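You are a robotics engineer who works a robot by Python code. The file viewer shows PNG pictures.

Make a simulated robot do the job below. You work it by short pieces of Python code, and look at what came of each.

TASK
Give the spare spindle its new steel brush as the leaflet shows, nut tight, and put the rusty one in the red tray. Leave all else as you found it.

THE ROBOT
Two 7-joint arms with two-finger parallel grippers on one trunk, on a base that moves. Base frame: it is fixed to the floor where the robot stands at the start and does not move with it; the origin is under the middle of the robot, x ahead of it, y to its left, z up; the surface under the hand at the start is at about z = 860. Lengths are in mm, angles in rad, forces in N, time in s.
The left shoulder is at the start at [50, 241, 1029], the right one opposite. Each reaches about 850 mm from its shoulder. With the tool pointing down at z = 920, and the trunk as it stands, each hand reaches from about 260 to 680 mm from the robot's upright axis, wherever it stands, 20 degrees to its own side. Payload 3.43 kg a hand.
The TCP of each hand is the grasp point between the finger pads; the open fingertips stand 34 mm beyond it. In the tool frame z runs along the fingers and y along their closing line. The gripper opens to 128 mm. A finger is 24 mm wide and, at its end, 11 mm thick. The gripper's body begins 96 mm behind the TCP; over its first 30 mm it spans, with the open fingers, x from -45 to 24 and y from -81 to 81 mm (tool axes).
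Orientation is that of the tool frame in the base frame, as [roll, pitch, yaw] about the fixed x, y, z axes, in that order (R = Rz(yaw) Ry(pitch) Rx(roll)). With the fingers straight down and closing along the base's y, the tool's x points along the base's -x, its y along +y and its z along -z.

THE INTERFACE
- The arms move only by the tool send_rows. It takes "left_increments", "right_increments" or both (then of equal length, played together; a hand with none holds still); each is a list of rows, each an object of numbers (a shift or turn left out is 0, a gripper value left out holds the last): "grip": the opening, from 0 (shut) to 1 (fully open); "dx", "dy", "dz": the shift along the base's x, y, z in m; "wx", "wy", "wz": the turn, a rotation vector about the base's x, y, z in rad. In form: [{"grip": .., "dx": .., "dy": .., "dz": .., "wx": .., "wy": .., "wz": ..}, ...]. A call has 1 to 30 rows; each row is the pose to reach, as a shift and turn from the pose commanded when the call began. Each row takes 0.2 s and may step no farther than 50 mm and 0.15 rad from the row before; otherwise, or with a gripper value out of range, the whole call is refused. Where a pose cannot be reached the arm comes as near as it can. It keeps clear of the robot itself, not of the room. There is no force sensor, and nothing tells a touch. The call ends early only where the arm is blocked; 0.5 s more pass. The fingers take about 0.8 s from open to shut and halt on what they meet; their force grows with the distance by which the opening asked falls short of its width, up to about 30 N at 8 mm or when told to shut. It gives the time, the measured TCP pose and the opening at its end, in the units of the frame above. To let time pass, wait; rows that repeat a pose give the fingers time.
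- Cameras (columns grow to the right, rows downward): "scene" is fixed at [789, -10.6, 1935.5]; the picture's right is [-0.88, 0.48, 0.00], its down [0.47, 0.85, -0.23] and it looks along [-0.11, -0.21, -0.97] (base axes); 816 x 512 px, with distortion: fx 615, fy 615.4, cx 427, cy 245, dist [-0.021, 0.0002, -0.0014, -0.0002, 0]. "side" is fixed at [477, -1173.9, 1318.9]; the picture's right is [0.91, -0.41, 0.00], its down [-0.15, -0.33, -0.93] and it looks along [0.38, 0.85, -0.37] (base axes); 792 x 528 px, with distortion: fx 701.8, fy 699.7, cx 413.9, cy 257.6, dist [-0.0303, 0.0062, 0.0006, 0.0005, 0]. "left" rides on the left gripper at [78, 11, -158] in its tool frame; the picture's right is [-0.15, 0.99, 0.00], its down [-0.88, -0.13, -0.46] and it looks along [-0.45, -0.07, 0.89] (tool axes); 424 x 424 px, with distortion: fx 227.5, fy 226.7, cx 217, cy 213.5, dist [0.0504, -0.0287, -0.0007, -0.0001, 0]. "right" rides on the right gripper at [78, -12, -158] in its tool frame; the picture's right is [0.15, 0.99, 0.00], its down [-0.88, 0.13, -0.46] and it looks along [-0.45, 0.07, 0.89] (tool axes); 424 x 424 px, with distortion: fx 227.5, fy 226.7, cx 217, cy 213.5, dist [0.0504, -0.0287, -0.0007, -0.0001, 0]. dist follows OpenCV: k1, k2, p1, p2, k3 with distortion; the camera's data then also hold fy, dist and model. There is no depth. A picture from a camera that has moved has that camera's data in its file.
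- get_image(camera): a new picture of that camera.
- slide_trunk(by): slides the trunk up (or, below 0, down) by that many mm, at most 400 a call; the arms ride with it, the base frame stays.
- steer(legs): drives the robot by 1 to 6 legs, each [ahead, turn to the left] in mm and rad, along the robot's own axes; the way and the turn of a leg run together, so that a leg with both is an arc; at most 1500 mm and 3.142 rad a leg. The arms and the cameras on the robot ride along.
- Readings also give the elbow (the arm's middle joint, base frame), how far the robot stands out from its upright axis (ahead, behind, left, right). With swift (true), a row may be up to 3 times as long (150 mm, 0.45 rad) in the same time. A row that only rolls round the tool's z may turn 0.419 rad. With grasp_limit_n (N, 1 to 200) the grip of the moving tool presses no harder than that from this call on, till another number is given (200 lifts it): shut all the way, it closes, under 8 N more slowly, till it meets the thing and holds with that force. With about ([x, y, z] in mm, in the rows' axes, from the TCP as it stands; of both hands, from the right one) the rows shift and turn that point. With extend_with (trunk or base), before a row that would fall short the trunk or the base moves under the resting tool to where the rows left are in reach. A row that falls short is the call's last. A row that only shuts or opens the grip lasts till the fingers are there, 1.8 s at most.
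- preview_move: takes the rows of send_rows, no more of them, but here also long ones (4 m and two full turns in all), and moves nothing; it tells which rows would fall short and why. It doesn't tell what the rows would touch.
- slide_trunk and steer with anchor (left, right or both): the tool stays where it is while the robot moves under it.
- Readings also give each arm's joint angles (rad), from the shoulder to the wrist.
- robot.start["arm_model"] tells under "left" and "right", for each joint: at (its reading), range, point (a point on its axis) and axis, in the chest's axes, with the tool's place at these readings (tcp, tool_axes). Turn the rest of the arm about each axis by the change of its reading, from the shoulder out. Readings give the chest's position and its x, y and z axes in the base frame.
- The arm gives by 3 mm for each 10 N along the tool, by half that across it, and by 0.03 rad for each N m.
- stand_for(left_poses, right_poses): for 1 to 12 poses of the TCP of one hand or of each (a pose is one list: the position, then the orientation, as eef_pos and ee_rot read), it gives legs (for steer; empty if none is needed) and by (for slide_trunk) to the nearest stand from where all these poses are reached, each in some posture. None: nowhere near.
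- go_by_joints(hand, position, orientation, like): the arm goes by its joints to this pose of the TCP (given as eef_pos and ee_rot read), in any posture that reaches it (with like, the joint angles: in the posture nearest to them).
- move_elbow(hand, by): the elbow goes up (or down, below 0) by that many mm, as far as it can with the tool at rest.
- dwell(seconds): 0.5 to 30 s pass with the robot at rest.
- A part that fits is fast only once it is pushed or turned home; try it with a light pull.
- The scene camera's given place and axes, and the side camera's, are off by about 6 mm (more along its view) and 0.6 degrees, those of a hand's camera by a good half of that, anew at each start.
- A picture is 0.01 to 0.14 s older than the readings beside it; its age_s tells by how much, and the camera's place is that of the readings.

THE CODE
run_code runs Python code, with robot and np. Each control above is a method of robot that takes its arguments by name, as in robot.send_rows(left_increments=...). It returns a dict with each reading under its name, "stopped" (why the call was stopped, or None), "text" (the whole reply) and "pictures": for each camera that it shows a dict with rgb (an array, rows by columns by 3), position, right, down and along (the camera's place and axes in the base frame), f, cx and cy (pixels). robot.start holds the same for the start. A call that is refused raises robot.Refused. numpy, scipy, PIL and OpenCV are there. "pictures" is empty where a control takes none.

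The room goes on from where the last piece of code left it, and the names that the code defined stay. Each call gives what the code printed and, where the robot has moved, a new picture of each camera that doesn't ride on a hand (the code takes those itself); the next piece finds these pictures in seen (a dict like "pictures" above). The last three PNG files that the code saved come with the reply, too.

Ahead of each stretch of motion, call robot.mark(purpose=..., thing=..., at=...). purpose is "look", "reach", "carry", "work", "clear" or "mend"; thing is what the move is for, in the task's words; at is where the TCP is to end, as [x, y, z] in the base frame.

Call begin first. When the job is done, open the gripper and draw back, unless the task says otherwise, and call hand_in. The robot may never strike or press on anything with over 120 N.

Request:
begin()

```text
The code runs in /workdir/runs/start0.
time_s: 0.0
left_eef_pos: [402.7, 181.3, 1041.9]
left_ee_rot: [-3.141, 0.002, -3.139]
left_opening: 128.3
left_joint angles: [2.016, 0.675, -1.339, 1.689, -1.126, 2.011, -1.983]
left_elbow: [280.0, 419.4, 1142.7]
right_eef_pos: [347.1, -136.1, 1036.7]
right_ee_rot: [3.14, 0.0, 3.141]
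right_opening: 128.0
right_joint angles: [1.955, 0.599, -1.196, 1.857, -1.052, 2.011, -1.702]
right_elbow: [297.1, -399.6, 1136.9]
trunk travel left (down, up): [-200.0, 201.0]
robot x, y, heading: [-0.3, -2.0, -0.0]
stands out: [447.0, 280.0, 487.0, 467.0]
chest position: [0.2, -0.5, 1028.6]
chest axes: [[1.0, 0.0, 0.0], [0.0, 1.0, 0.0], [0.0, 0.0, 1.0]]
at 0 s; pictures: scene, side
```

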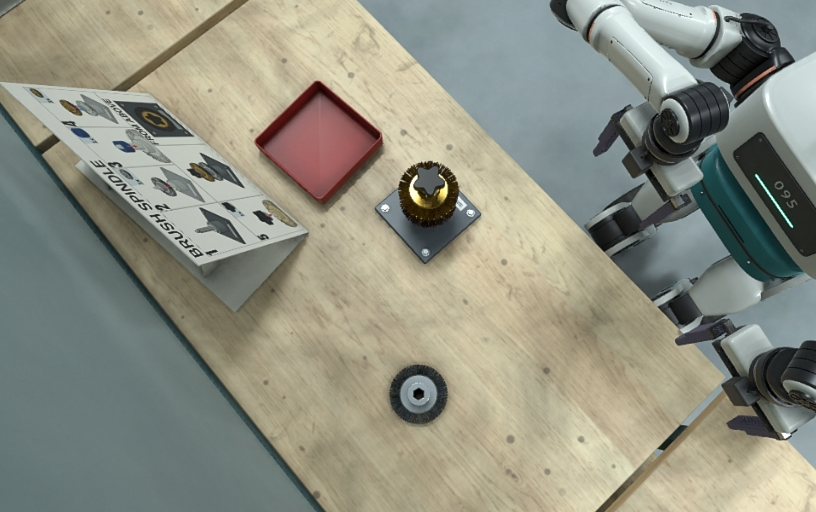

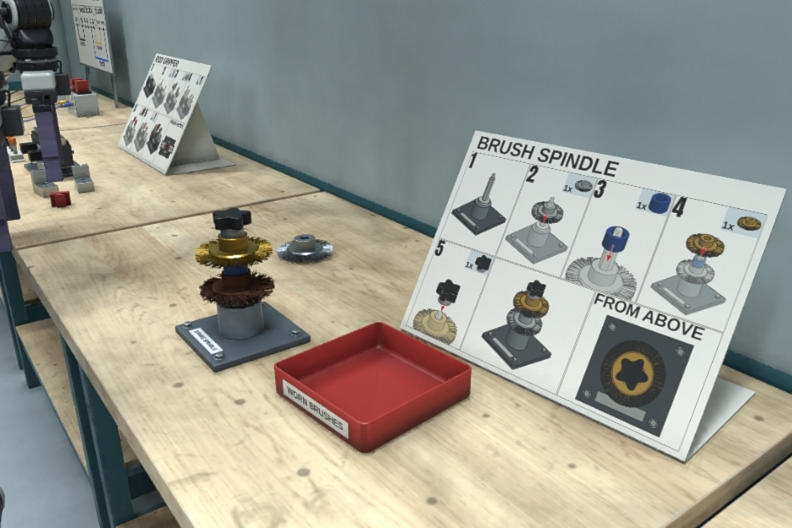

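```python
from PIL import Image
import cv2, os
print(os.getcwd())
print(robot.start.keys())
print(robot.start['arm_model'])
P0=robot.start['pictures']
for k,v in P0.items():
    print(k,{a:(b if a!='rgb' else b.shape) for a,b in v.items()})
def crop(img,box,s,name):
    im=Image.fromarray(np.asarray(img).astype(np.uint8)).crop(box)
    im=im.resize((int(im.width*s),int(im.height*s)),Image.BICUBIC); im.save(name)
crop(P0['side']['rgb'],(400,110,792,470),3,'a.png')
crop(P0['side']['rgb'],(160,190,360,380),5,'b.png')
crop(P0['scene']['rgb'],(350,140,510,440),4,'c.png')
```

```text
/workdir/runs/start0
dict_keys(['stopped', 'text', 'time_s', 'left_eef_pos', 'left_ee_rot', 'left_opening', 'left_joint angles', 'left_elbow', 'right_eef_pos', 'right_ee_rot', 'right_opening', 'right_joint angles', 'right_elbow', 'trunk travel left (down, up)', 'robot x, y, heading', 'stands out', 'chest position', 'chest axes', 'pictures', 'arm_model'])
{'left': {'at': [2.01655, 0.67544, -1.33954, 1.68948, -1.12521, 2.00992, -1.98269], 'range': [[-1.15192, 2.96706], [-0.40143, 2.56563], [-2.56563, 2.56563], [0.03491, 2.51327], [-2.86234, 2.86234], [-2.00713, 2.00713], [-3.00197, 3.00197]], 'point': [[50.0, 176.7, 0.0], [50.0, 241.1, 0.0], [115.5, 299.3, 31.3], [277.3, 419.8, 113.7], [327.3, 350.9, 162.4], [401.5, 181.9, 249.3], [401.5, 181.9, 194.3]], 'axis': [[0.0, -1.0, 0.0], [-0.4312, 0.0, 0.9023], [-0.7041, -0.6253, -0.3365], [0.549, -0.1789, -0.8164], [-0.3638, 0.8283, -0.4261], [0.9156, 0.402, -0.0003], [-0.0002, 0.0011, 1.0]], 'slides': [False, False, False, False, False, False, False], 'tcp': [401.5, 181.7, 13.3], 'tool_axes': [[-1.0, -0.0017, -0.0002], [-0.0017, 1.0, -0.0011], [0.0002, -0.0011, -1.0]]}, 'right': {'at': [1.95477, 0.59778, -1.19538, 1.85686, -1.05208, 2.00992, -1.7017], 'range':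 [[-1.15192, 2.96706], [-0.40143, 2.56563], [-2.56563, 2.56563], [0.03491, 2.51327], [-2.86234, 2.86234], [-2.00713, 2.00713], [-3.00197, 3.00197]], 'point': [[50.0, -176.8, 0.0], [50.0, -241.2, 0.0], [121.3, -293.5, 28.8], [294.5, -400.3, 106.7], [322.5, -320.6, 156.7], [346.5, -137.7, 243.8], [346.5, -137.6, 188.8]], 'axis': [[0.0, -1.0, 0.0], [0.3747, 0.0, -0.9272], [0.7663, -0.5629, 0.3097], [-0.5399, -0.3031, 0.7853], [0.1177, 0.8966, 0.427], [-0.9915, 0.1302, -0.0001], [0.0004, 0.0019, -1.0]], 'slides': [False, False, False, False, False, False, False], 'tcp': [346.6, -137.3, 7.8], 'tool_axes': [[-1.0, -0.0003, -0.0004], [-0.0003, 1.0, 0.0019], [0.0004, 0.0019, -1.0]]}}
scene {'position': array([ 789. ,  -10.6, 1935.5]), 'right': array([-0.8762,  0.4819,  0.    ]), 'down': array([ 0.4685,  0.8518, -0.2344]), 'along': array([-0.113 , -0.2054, -0.9721]), 'f': 615.0, 'cx': 427.0, 'cy': 245.0, 'fy': 615.4, 'dist': array([-0.021 ,  0.0002, -0.0014, -0.0002,  0.    ]), 'model': 'radial', 'age_s': 0.109, 'rgb': (512, 816, 3)}
right {'position': array([ 268. , -150.2, 1193.7]), 'right': array([-0.1463,  0.9893, -0.    ]), 'down': array([0.88  , 0.1302, 0.4567]), 'along': array([ 0.4518,  0.0668, -0.8896]), 'f': 227.5, 'cx': 217.0, 'cy': 213.5, 'fy': 226.7, 'dist': array([ 0.0504, -0.0287, -0.0007, -0.0001,  0.    ]), 'model': 'radial', 'age_s': 0.137, 'rgb': (424, 424, 3)}
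left {'position': array([ 323.2,  192.3, 1201.2]), 'right': array([ 0.1457,  0.9893, -0.0024]), 'down': array([ 0.8811, -0.1286,  0.4552]), 'along': array([ 0.4501, -0.0685, -0.8904]), 'f': 227.5, 'cx': 217.0, 'cy': 213.5, 'fy': 226.7, 'dist': array([ 0.0504, -0.0287, -0.0007, -0.0001,  0.    ]), 'model': 'radial', 'age_s': 0.113, 'rgb': (424, 424, 3)}
side {'position': array([  477. , -1173.9,  1318.9]), 'right': array([ 0.9127, -0.4086,  0.    ]), 'down': array([-0.1495, -0.334 , -0.9306]), 'along': array([ 0.3803,  0.8494, -0.3659]), 'f': 701.8, 'cx': 413.9, 'cy': 257.6, 'fy': 699.7, 'dist': array([-0.0303,  0.0062,  0.0006,  0.0005,  0.    ]), 'model': 'radial', 'age_s': 0.126, 'rgb': (528, 792, 3)}
at 0 s; pictures: a.png, b.png, c.png
```

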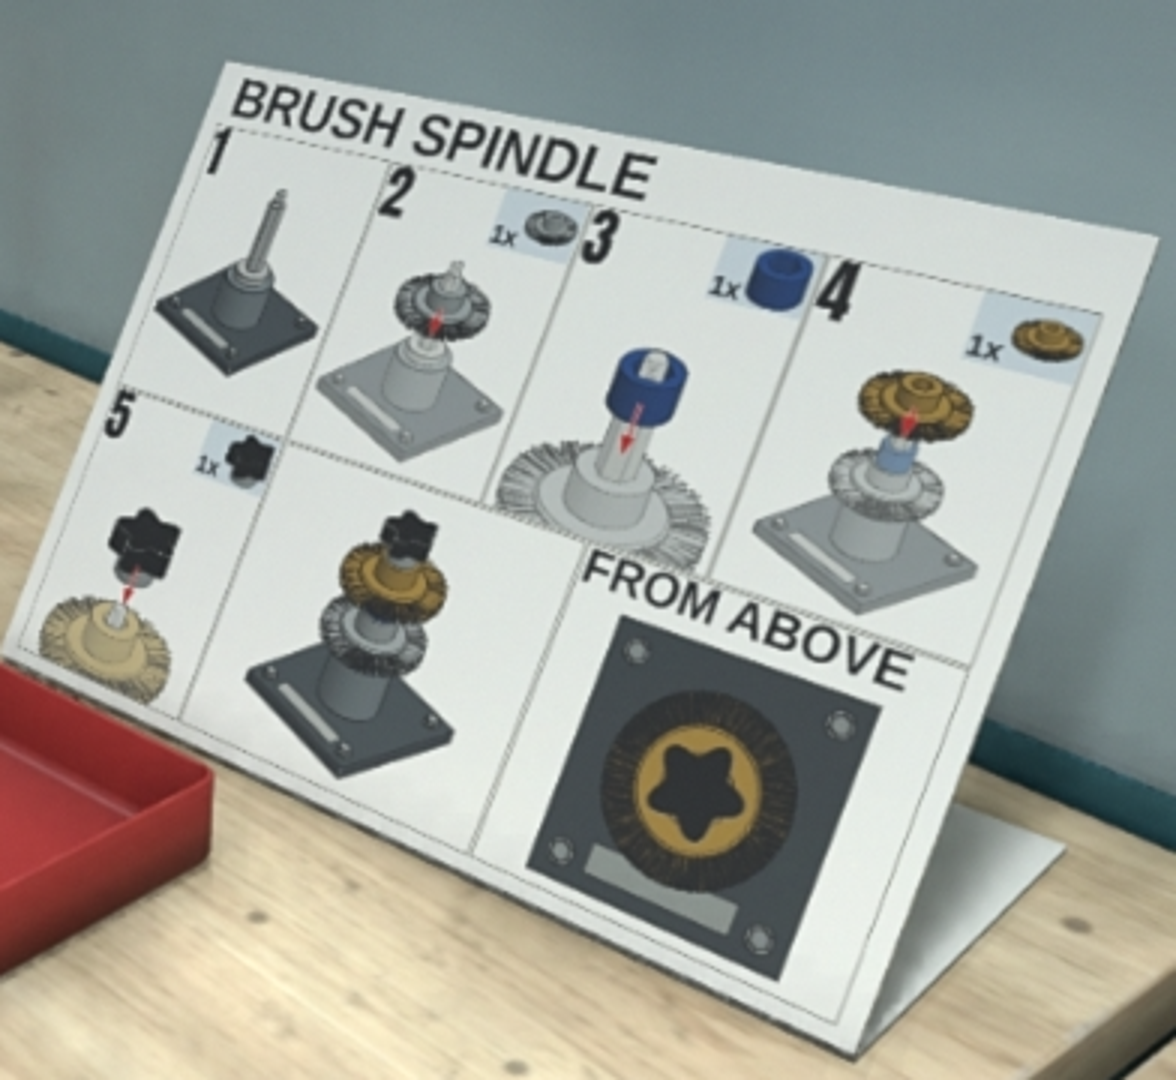

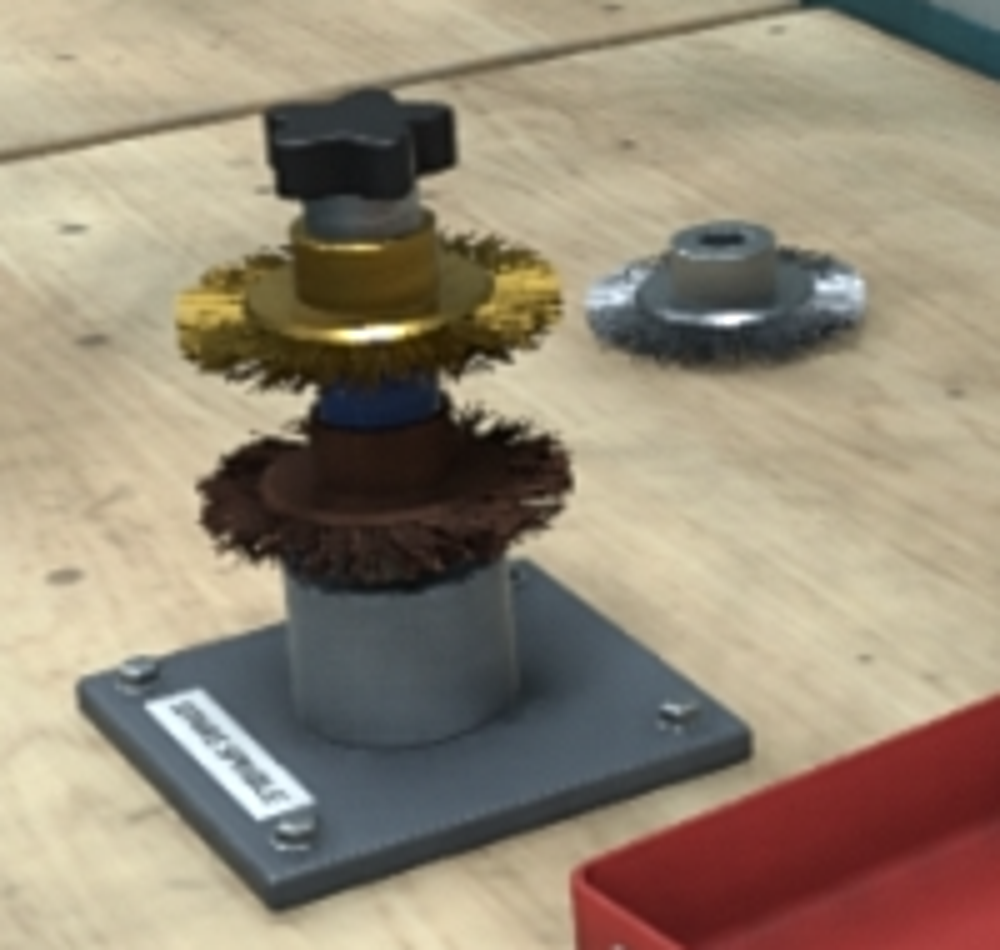

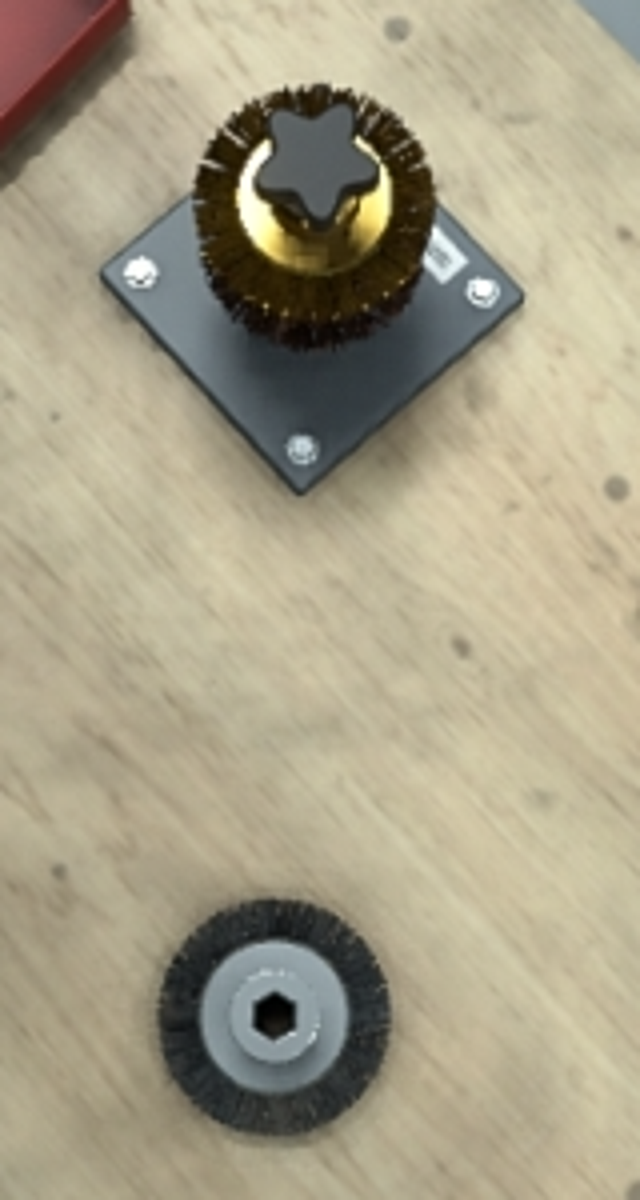

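```python
def K(c): return np.array([[c['f'],0,c['cx']],[0,c.get('fy',c['f']),c['cy']],[0,0,1.]])
def Rc(c):
    R=np.array([c['right'],c['down'],c['along']],float)
    U,_,Vt=np.linalg.svd(R); return U@Vt
def ray(c,u,v):
    p=cv2.undistortPoints(np.array([[[u,v]]],float),K(c),np.array(c['dist'],float))[0,0]
    d=Rc(c).T@np.array([p[0],p[1],1.]); return np.array(c['position'],float),d/np.linalg.norm(d)
def onz(c,u,v,z):
    o,d=ray(c,u,v); return o+d*(z-o[2])/d[2]
def proj(c,X):
    X=np.atleast_2d(np.array(X,float)); Y=(X-np.array(c['position']))@Rc(c).T
    return cv2.projectPoints(Y,np.zeros(3),np.zeros(3),K(c),np.array(c['dist'],float))[0][:,0]
def tri(*obs):
    A=np.zeros((3,3));b=np.zeros(3);rs=[]
    for c,u,v in obs:
        o,d=ray(c,u,v);M=np.eye(3)-np.outer(d,d);A+=M;b+=M@o;rs.append((o,M))
    X=np.linalg.solve(A,b); return X.round(1),[round(float(np.linalg.norm(M@(X-o))),1) for o,M in rs]
S=P0['scene'];D=P0['side']
def sc(x,y): return (S,350+x/4-0.375,140+y/4-0.375)
def sd(x,y): return (D,160+x/5-.4,190+y/5-.4)
print('nut top',tri(sc(317,161),sd(362,122)))
print('new hub top',tri(sc(274,1016),sd(722,239)))
print('plate corners',tri(sc(100,273),sd(750,730)),tri(sc(299,493),sd(528,560)),tri(sc(523,296),sd(78,685)))
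print('bolts',tri(sc(140,272),sd(677,708)),tri(sc(482,291),sd(137,666)))
print('tray',tri((S,317,81),(D,363,426)),tri((S,255,141),(D,471,366)),tri((S,323,202),(D,380,322)),tri((S,383,139),(D,275,364)))
crop(P0['left']['rgb'],(0,0,424,424),2,'a.png')
crop(P0['right']['rgb'],(0,0,424,424),2,'b.png')
```

```text
nut top (array([ 624. , -287.8, 1038.2]), [8.6, 8.6])
new hub top (array([791.7, -14.2, 892.1]), [10.9, 10.9])
plate corners (array([ 705.1, -339.7,  868.7]), [10.1, 10.1]) (array([ 674.6, -207.5,  869. ]), [10.4, 10.4]) (array([ 540.8, -239.5,  868.3]), [11.4, 11.4])
bolts (array([ 688.6, -329.7,  874.2]), [10.9, 10.9]) (array([ 556.9, -248.7,  875.3]), [11.9, 11.9])
tray (array([ 686.8, -601.3,  894.4]), [10.0, 10.0]) (array([ 840.8, -545.1,  899.2]), [8.0, 8.0]) (array([ 786.2, -386. ,  894.2]), [5.9, 5.9]) (array([ 633.5, -440.8,  894.2]), [9.3, 9.3])
at 0 s; pictures: a.png, b.png
```

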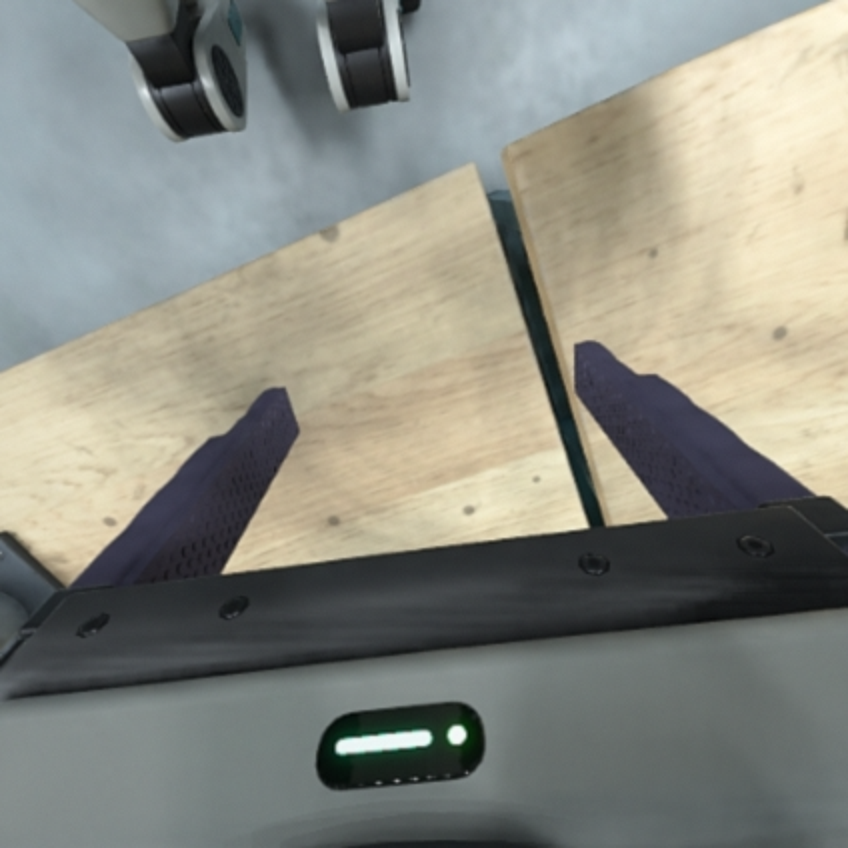

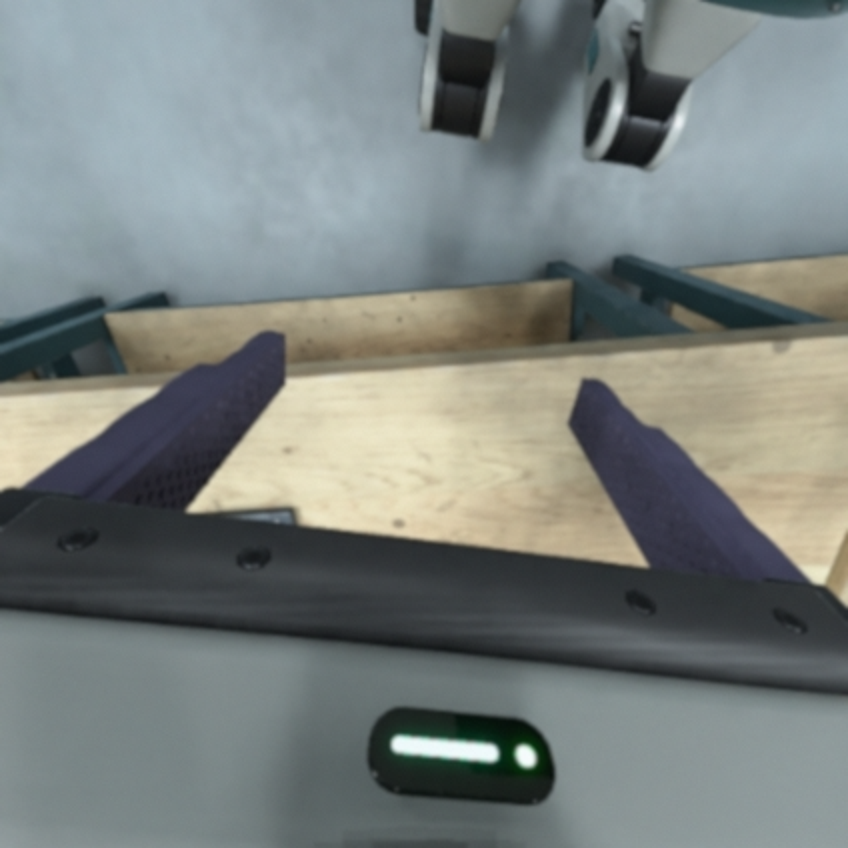

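```python
from scipy.spatial.transform import Rotation as Rot
def Rm(rpy): return Rot.from_euler('xyz',rpy).as_matrix()
for uv in [(358,0),(540,190),(724,380),(816,475),(326,512),(0,105)]:
    print(uv,onz(S,*uv,860).round())
L=P0['left']
for uv in [(0,186),(236,82),(423,0)]: print('L',onz(L,*uv,860).round())
for uv in [(590,228),(655,305),(600,250)]: print('wheel',onz(S,*uv,100).round())
st=robot.start
def draw(c,pts,box,s,name):
    im=Image.fromarray(np.asarray(c['rgb']).astype(np.uint8)).crop(box)
    im=np.array(im.resize((int(im.width*s),int(im.height*s)),Image.BICUBIC))
    if len(pts):
      for p in proj(c,pts):
        q=((p-np.array(box[:2])+.5)*s-.5)
        if np.all(np.abs(q)<1e4): cv2.circle(im,(int(round(q[0])),int(round(q[1]))),2,(255,0,0),-1)
    Image.fromarray(im).save(name)
pts=[]
for h in ['left','right']:
    p=np.array(st[h+'_eef_pos']);R=Rm(st[h+'_ee_rot'])
    for y in (64,75,-64,-75):
        for x in (12,-12): pts.append(p+R@np.array([x,y,34]))
draw(S,pts,(560,80,816,460),3,'a.png')
draw(D,pts,(0,0,150,280),4,'b.png')
```

```text
(358, 0) [ 543. -744.  860.]
(540, 190) [ 432. -229.  860.]
(724, 380) [332. 218. 860.]
(816, 475) [285. 422. 860.]
(326, 512) [1026.   76.  860.]
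(0, 105) [1251. -876.  860.]
L [ 399. -161.  860.]
L [311. 218. 860.]
L [260. 437. 860.]
wheel [ 108. -202.  100.]
wheel [ 64.  95. 100.]
wheel [ 118. -128.  100.]
at 0 s; pictures: a.png, b.png
```

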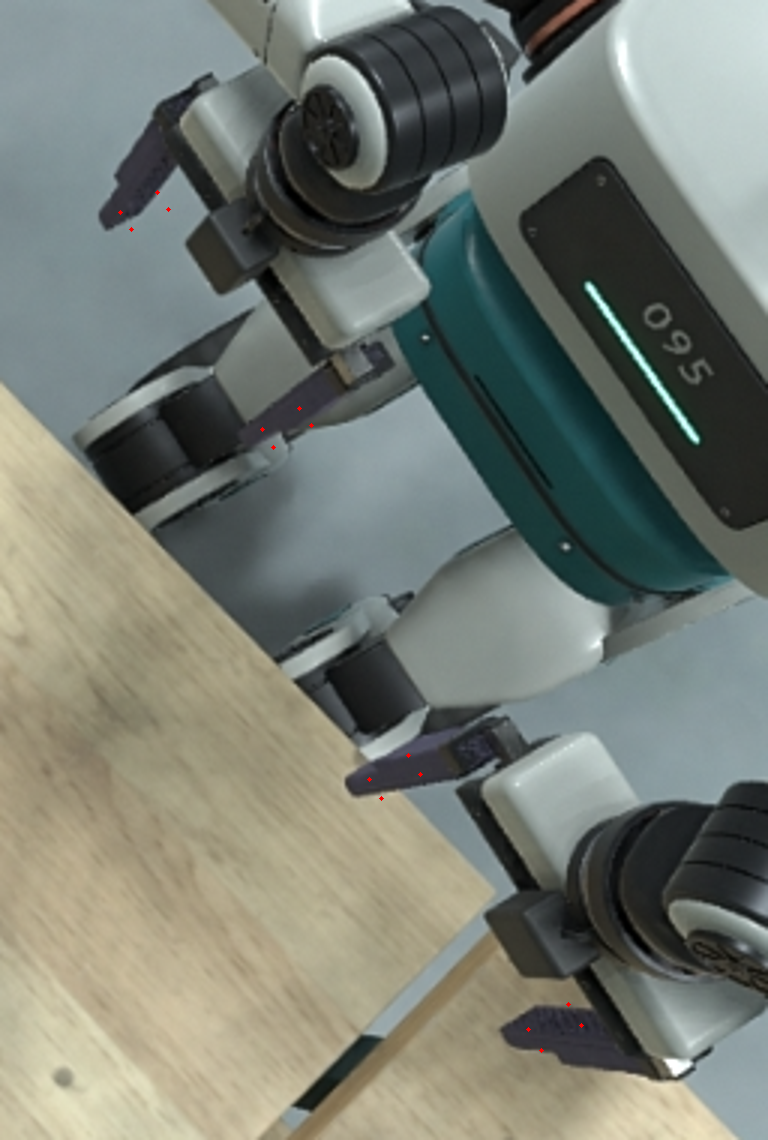

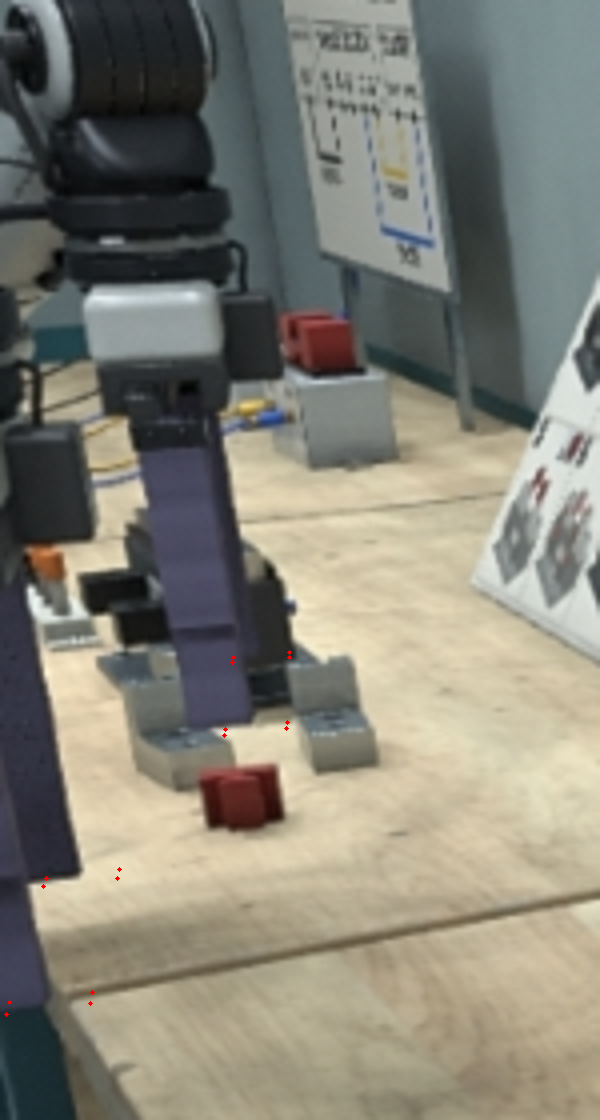

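```python
from scipy.optimize import least_squares
def adj(c,d):
    c2=dict(c); R=Rc(c)@Rot.from_rotvec(d[3:6]).as_matrix().T
    c2['position']=np.array(c['position'])+d[:3]; c2['right'],c2['down'],c2['along']=R; return c2
def tp(h,v): return np.array(st[h+'_eef_pos'])+Rm(st[h+'_ee_rot'])@np.array(v,float)
known=[('S',tp('right',[-12,-69.5,34]),(560+105/3,80+222/3)),('S',tp('left',[-12,-69.5,34]),(560+350.5/3,80+789/3)),('S',tp('left',[-12,69.5,34]),(560+507/3,80+1038/3)),
('D',tp('left',[-12,-75,34]),(252/4-.4,721/4-.4)),('D',tp('left',[12,-75,34]),(188/4-.4,729/4-.4)),('D',tp('right',[-12,64,34]),(79/4-.4,876/4-.4))]
pairs=[(sc(317,161),sd(362,122)),(sc(274,1016),sd(722,239)),(sc(100,273),sd(750,730)),(sc(523,296),sd(78,685)),(sc(140,272),sd(677,708)),(sc(482,291),sd(137,666)),((S,317,81),(D,363,426)),((S,255,141),(D,471,366)),((S,383,139),(D,275,364))]
X0=np.array([tri(*p)[0] for p in pairs])
def res(x):
    cs={'S':adj(S,x[:6]),'D':adj(D,x[6:12])};r=[x[:3]/5,x[3:6]/0.008,x[6:9]/5,x[9:12]/0.008]
    for n,X,uv in known: r.append((proj(cs[n],X)[0]-uv)/1.0)
    for X,(a,b) in zip(x[12:].reshape(-1,3),pairs):
        r.append((proj(cs['S'],X)[0]-a[1:])/.7); r.append((proj(cs['D'],X)[0]-b[1:])/.7)
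    return np.concatenate(r)
o=least_squares(res,np.r_[np.zeros(12),X0.ravel()],x_scale='jac')
print(o.x[:12].round(4)); print(o.x[12:].reshape(-1,3).round(1)); print(o.fun.round(1))
dS,dD=o.x[:6],o.x[6:12]
S2,D2=adj(S,dS),adj(D,dD)
for uv in [(358,0),(540,190),(724,380)]: print(onz(S2,*uv,860).round())
print('leaflet',[onz(S2,*uv,860).round() for uv in [(308,233),(236,310)]],tri((S2,203,266),(D2,475,131)),tri((S2,0,82),(D2,786,188)),onz(D2,686,461,860).round())
def down(x,y,z,yaw=0): return [x,y,z,np.pi,0,np.pi+yaw]
print(robot.stand_for(left_poses=[down(780,-7,905),down(612,-281,1090),down(612,-281,960)],right_poses=[down(612,-281,1100),down(612,-281,960),down(725,-486,910)])['text'])
```

```text
[-2.1620e-01  1.3877e+00  3.2552e+00  3.2000e-03  8.5000e-03 -0.0000e+00
  3.1530e+00  3.5599e+00 -1.4068e+00 -2.1000e-03 -6.4000e-03 -5.9000e-03]
[[ 624.8 -286.3 1037.5]
 [ 793.4  -12.1  890.6]
 [ 705.5 -338.5  868.3]
 [ 541.4 -236.8  867.9]
 [ 688.8 -328.3  873.7]
 [ 557.4 -246.1  874.9]
 [ 685.8 -600.4  894.7]
 [ 840.4 -545.3  899.3]
 [ 633.9 -439.4  894. ]]
[-0.   0.3  0.7  0.4  1.1 -0.   0.6  0.7 -0.3 -0.3 -0.8 -0.7 -0.4  0.6
 -0.1 -0.1  0.4 -0.  -0.1  0.5  0.3  0.1 -0.3 -0.8 -0.8  0.3 -0.7 -0.
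 -0.1  0.  -0.1  0.  -0.2  0.  -0.1  0.   0.4 -0.2  0.3  0.   0.7 -0.2
  0.5 -0.   0.9 -0.4  0.7  0.1  1.  -0.2  0.6 -0.1 -1.   0.1 -0.7  0.2
 -0.6  0.2 -0.4  0. ]
[ 533. -741.  860.]
[ 421. -225.  860.]
[319. 224. 860.]
leaflet [array([ 833., -357.,  860.]), array([1006., -292.,  860.])] (array([ 969.9, -300.7, 1121.2]), [2.6, 2.6]) (array([1119. , -695.2, 1123.4]), [1.7, 1.7]) [ 985. -747.  860.]
legs: [[0.0, -0.983], [270.4, 0.0], [0.0, 0.983]]
by: 100.0
at 0 s; pictures: scene, side
```

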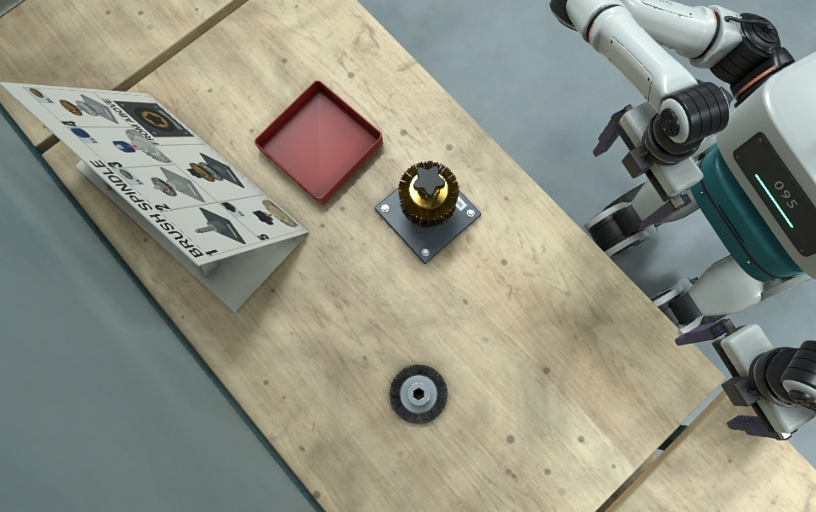

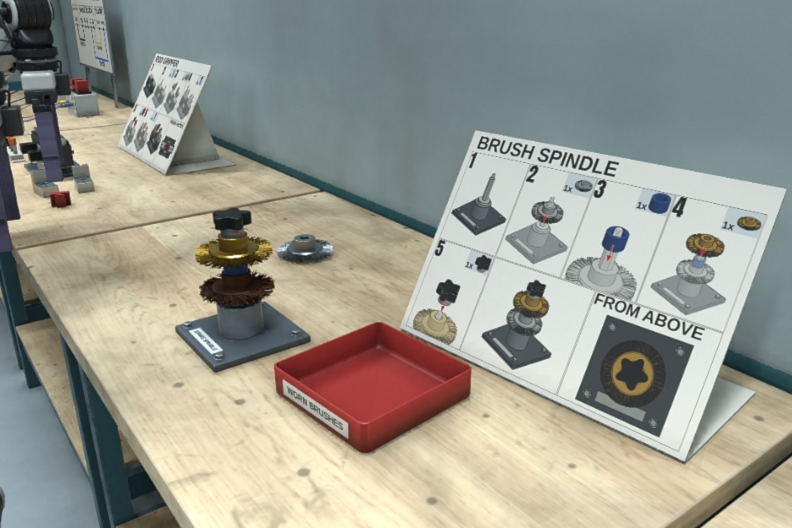

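```python
def onvert(c,u,v,xy):
    o,d=ray(c,u,v); n=np.array([xy[0]-o[0],xy[1]-o[1],0.]);n/=np.linalg.norm(n)
    t=(np.array([xy[0],xy[1],0])-o)@n/(d@n); X=o+t*d
    return round(float((X-np.array([xy[0],xy[1],0]))@np.array([n[1],-n[0],0])),1),round(float(X[2]),1)
sp=(624,-287)
for nm,(x,y) in dict(nutTopL=(264,118),nutTopR=(456,118),nutBotR=(458,165),bossL=(305,215),bossR=(423,215),hubTopL=(291,232),hubTopR=(434,222),hubBotL=(297,290),hubBotR=(440,282),flL=(245,292),flR=(492,283),brL=(175,320),brR=(563,295),spL=(320,408),spR=(440,402),rhubL=(308,418),rhubR=(452,410),rhubBL=(314,480),rhubBR=(457,472),rL=(198,500),rR=(574,470),colBL=(295,705),colBR=(520,688)).items():
    print(nm,onvert(D2,*sd(x,y)[1:],sp))
for nm,(x,y) in dict(topL=(671,240),topR=(775,238),botL=(672,290),botR=(776,288),flL=(637,293),flR=(812,288),L=(585,305),R=(867,298)).items():
    print('new',nm,onvert(D2,*sd(x,y)[1:],(793.4,-12.1)))
AM=st['arm_model']
def fk(h,q):
    m=AM[h];R=np.eye(3);t=np.zeros(3);el=None
    for i in range(7):
        a=np.array(m['axis'][i]);a=a/np.linalg.norm(a);p=np.array(m['point'][i])
        if i==3: el=R@p+t
        Ri=Rot.from_rotvec(a*(q[i]-m['at'][i])).as_matrix()
        t=t+R@(p-Ri@p);R=R@Ri
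    return R@np.array(m['tcp'])+t,R@np.array(m['tool_axes']).T,el
def Rdown(yaw): return Rm([np.pi,0,np.pi+yaw])
def ik(h,p,R,q0):
    rg=np.array(AM[h]['range']);q0=np.clip(q0,rg[:,0]+1e-3,rg[:,1]-1e-3)
    def f(q):
        a,b,_=fk(h,q);return np.r_[a-p,300*Rot.from_matrix(b@R.T).as_rotvec(),0.5*(q-q0)[:6]]
    o=least_squares(f,q0,bounds=(rg[:,0],rg[:,1]));return o.x,np.linalg.norm(o.fun[:6])
def test(base,dz):
    Rb=Rot.from_euler('z',base[2]).as_matrix()
    for h,p in [('left',(793,-12,905)),('left',(624,-287,1100)),('left',(624,-287,965)),('right',(624,-287,1100)),('right',(624,-287,965)),('right',(730,-492,915)),('right',(520,-420,900))]:
        pc=Rb.T@(np.array(p)-np.array([base[0],base[1],1028.6+dz]))
        q,e=ik(h,pc,Rb.T@Rdown(0),np.array(AM[h]['at']));print(h,p,q.round(2),round(e,1),(Rb@fk(h,q)[2]+[base[0],base[1],1028.6+dz]).round())
test((160,-250,-0.12),150)
print('trunk front',onz(S2,700,215,900).round(),onz(S2,740,190,1150).round())
```

```text
nutTopL (-23.0, 1040.7)
nutTopR (25.1, 1036.9)
nutBotR (24.6, 1024.0)
bossL (-15.2, 1013.6)
bossR (14.6, 1011.0)
hubTopL (-19.2, 1009.2)
hubTopR (17.3, 1008.8)
hubBotL (-19.1, 993.0)
hubBotR (17.5, 991.9)
flL (-32.3, 993.7)
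flR (31.0, 990.4)
brL (-50.6, 987.6)
brR (49.3, 985.3)
spL (-16.3, 959.2)
spR (14.9, 957.7)
rhubL (-19.6, 956.6)
rhubR (17.8, 955.1)
rhubBL (-19.7, 938.6)
rhubBR (17.8, 936.9)
rL (-50.0, 936.0)
rR (48.9, 934.1)
colBL (-30.8, 872.3)
colBR (29.8, 869.9)
new topL (-18.0, 891.2)
new topR (19.0, 890.0)
new botL (-18.6, 872.1)
new botR (18.5, 870.8)
new flL (-31.1, 871.6)
new flR (31.4, 870.1)
new L (-49.8, 868.0)
new R (51.1, 865.1)
left (793, -12, 905) [ 1.54  0.61 -1.65  0.99 -1.54  1.48 -2.65] 0.0 [ 521.  113. 1169.]
left (624, -287, 1100) [ 1.86  0.21 -1.47  1.38 -1.31  1.78 -1.81] 0.0 [ 535.   -8. 1269.]
left (624, -287, 965) [ 1.64  0.25 -1.59  1.51 -1.5   1.57 -1.76] 0.0 [ 548.    4. 1199.]
right (624, -287, 1100) [ 1.84  0.09 -1.44  1.27 -1.35  1.8  -2.04] 0.0 [ 476. -539. 1265.]
right (624, -287, 965) [ 1.62  0.13 -1.56  1.41 -1.53  1.6  -1.98] 0.0 [ 486. -554. 1193.]
right (730, -492, 915) [ 1.53  0.38 -1.6   1.04 -1.58  1.52 -2.61] 0.0 [ 462. -627. 1167.]
right (520, -420, 900) [ 1.45  0.67 -1.58  2.05 -1.69  1.54 -1.87] 0.0 [ 412. -700. 1147.]
trunk front [208. -41. 900.] [ 279.  -36. 1150.]
at 0 s; pictures: none, as the robot has not moved
```

```python
Rr=P0['right']
crop(Rr['rgb'],(190,0,424,110),5,'a.png')
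crop(L['rgb'],(0,0,234,110),5,'b.png')
crop(S['rgb'],(540,0,816,350),3.5,'c.png')
print('teal bolt',tri((Rr,417,3),(S2,748.5,262)),tri((Rr,417,3),(S2,702,192.5)))
print('wheel',tri((Rr,229,67),(L,96,68)),tri((Rr,318,82),(L,186,52)))
for u,v in [(60,150),(280,140)]: print('shelf',onz(Rr,u,v,250).round(),onz(Rr,u,v,100).round())
```

```text
teal bolt (array([132.8,  78.2, 821.5]), [2.8, 2.8]) (array([ 229.7,  -60.1, 1027.3]), [23.0, 23.0])
wheel (array([ 202.2, -128.6,  449.9]), [6.7, 6.7]) (array([201.3, 123.8, 447.5]), [6.4, 6.4])
shelf [ 556. -744.  250.] [ 601. -838.  100.]
shelf [385. 120. 250.] [404. 163. 100.]
at 0 s; pictures: a.png, b.png, c.png
```

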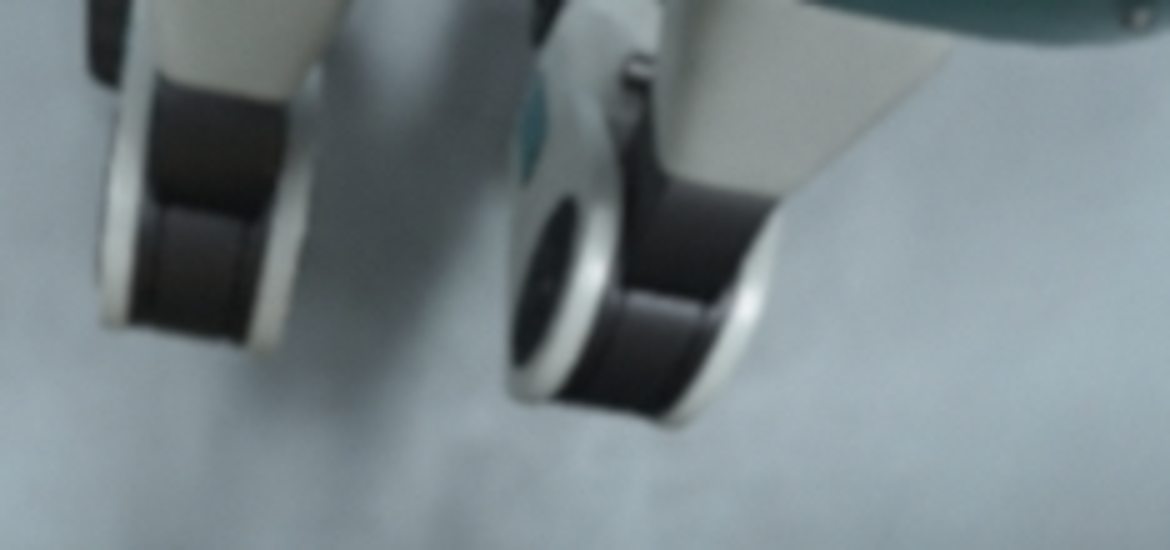

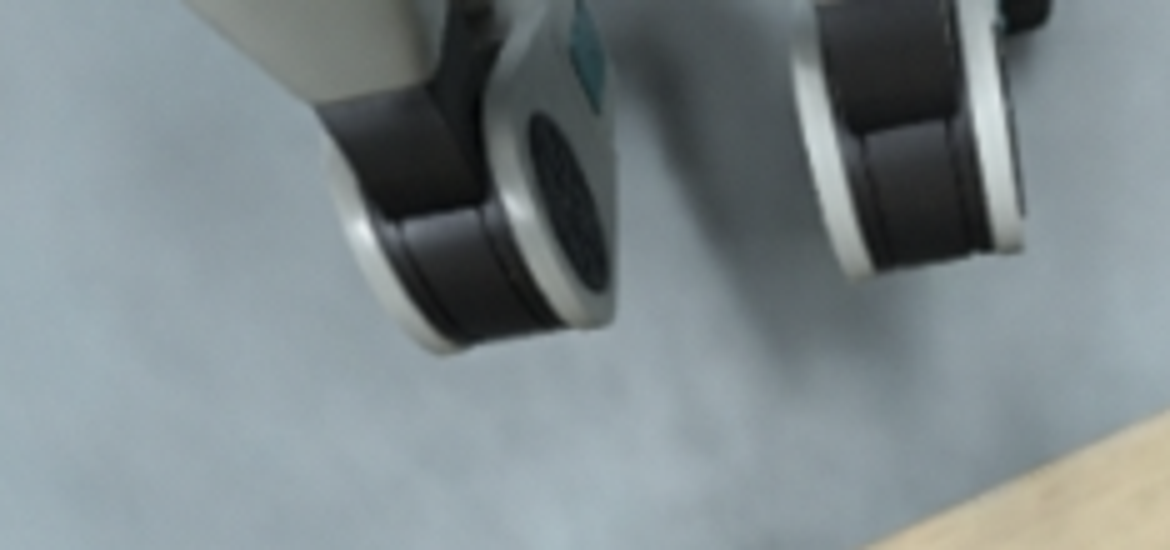

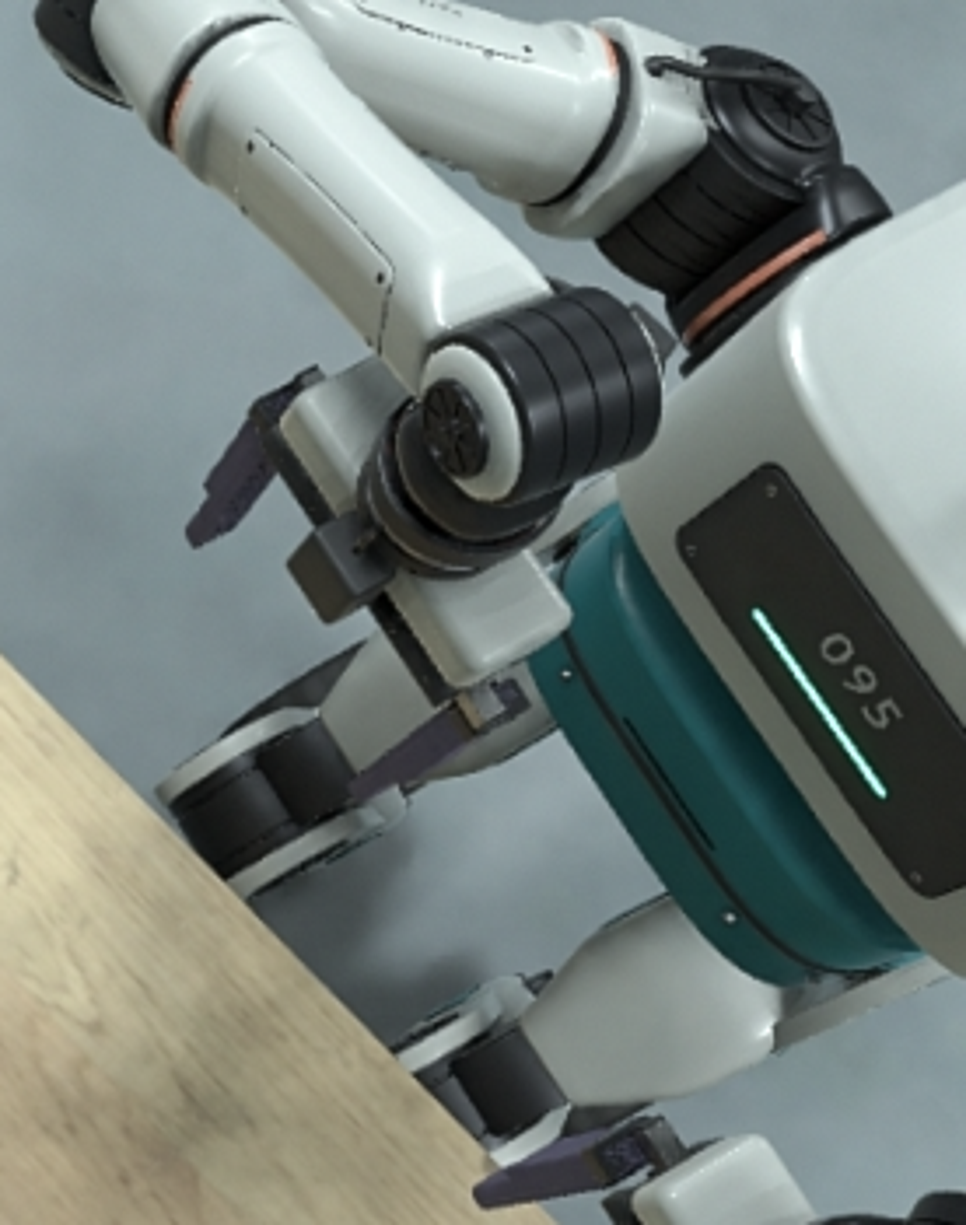

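```python
def show(r):
    print('t',r['time_s'],'stopped',r['stopped'])
    for h in ('left','right'): print(h,r[h+'_eef_pos'],r[h+'_ee_rot'],r[h+'_opening'],r[h+'_joint angles'])
robot.mark(purpose='reach',thing='nut on the spare spindle',at=[480,-427,1187])
r=robot.slide_trunk(by=150); show(r)
r=robot.steer(legs=[[0,-1.3],[160,0],[150,1.18]]); print(r['text'])
```

```text
t 2.4 stopped None
left [402.8, 182.0, 1192.1] [-3.141, 0.002, -3.139] 128.3 [2.016, 0.675, -1.34, 1.689, -1.126, 2.009, -1.983]
right [346.9, -138.7, 1185.6] [3.14, 0.0, 3.141] 128.0 [1.951, 0.599, -1.192, 1.857, -1.054, 2.012, -1.7]
time_s: 10.2
left_eef_pos: [568.3, -107.0, 1190.9]
left_ee_rot: [-3.14, 0.0, 3.039]
left_opening: 128.3
left_joint angles: [2.016, 0.674, -1.339, 1.688, -1.126, 2.011, -1.983]
left_elbow: [469.1, 143.0, 1294.0]
right_eef_pos: [479.3, -417.7, 1186.5]
right_ee_rot: [3.138, 0.001, 3.037]
right_opening: 128.0
right_joint angles: [1.951, 0.597, -1.19, 1.857, -1.054, 2.012, -1.7]
right_elbow: [402.9, -672.9, 1287.7]
trunk travel left (down, up): [-350.0, 51.0]
robot x, y, heading: [150.2, -248.1, -0.104]
stands out: [447.0, 280.0, 487.0, 467.0]
chest position: [149.9, -245.1, 1178.2]
chest axes: [[0.9946, -0.104, 0.0], [0.104, 0.9946, 0.0002], [0.0, -0.0002, 1.0]]
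at 10 s; pictures: scene, side
```

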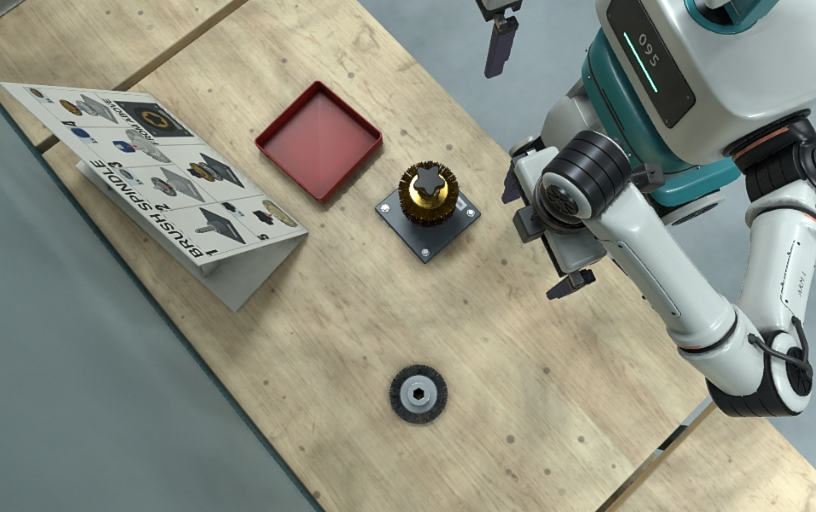

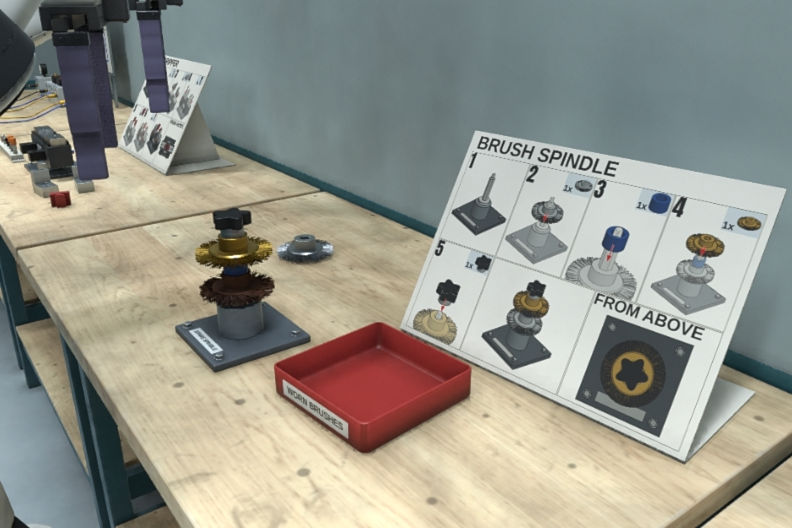

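```python
LOG=[]
def snap(cam):
    r=robot.get_image(camera=cam); c=dict(r['pictures'][cam]); 
    for k in r:
        if k not in('pictures','text'): c['r_'+k]=r[k]
    c['name']=cam; LOG.append(c); return c
l1=snap('left'); r1=snap('right'); s1=snap('scene'); d1=snap('side')
print({k:v for k,v in l1.items() if k!='rgb'})
ref=[[624.8,-286.3,1037.5],[688.8,-328.3,873.7],[557.4,-246.1,874.9],[705.5,-338.5,868.3],[541.4,-236.8,867.9]]
draw(l1,ref,(0,0,424,424),2.5,'a.png');draw(r1,ref,(0,0,424,424),2.5,'b.png')
st1=r
pts=[]
for h in ['left','right']:
    p=np.array(st1[h+'_eef_pos']);R=Rm(st1[h+'_ee_rot'])
    for y in (64,75,-64,-75):
        for x in (12,-12): pts.append(p+R@np.array([x,y,34]))
draw(adj(d1,dD),pts,(40,0,290,250),4,'c.png')
```

```text
{'position': array([ 491. ,  -87.7, 1350.2]), 'right': array([ 2.467e-01,  9.691e-01, -9.000e-04]), 'down': array([ 0.8631, -0.2193,  0.4548]), 'along': array([ 0.4406, -0.113 , -0.8905]), 'f': 227.5, 'cx': 217.0, 'cy': 213.5, 'fy': 226.7, 'dist': array([ 0.0504, -0.0287, -0.0007, -0.0001,  0.    ]), 'model': 'radial', 'age_s': 0.106, 'r_stopped': None, 'r_taken': '', 'name': 'left'}
at 10 s; pictures: a.png, b.png, c.png
```

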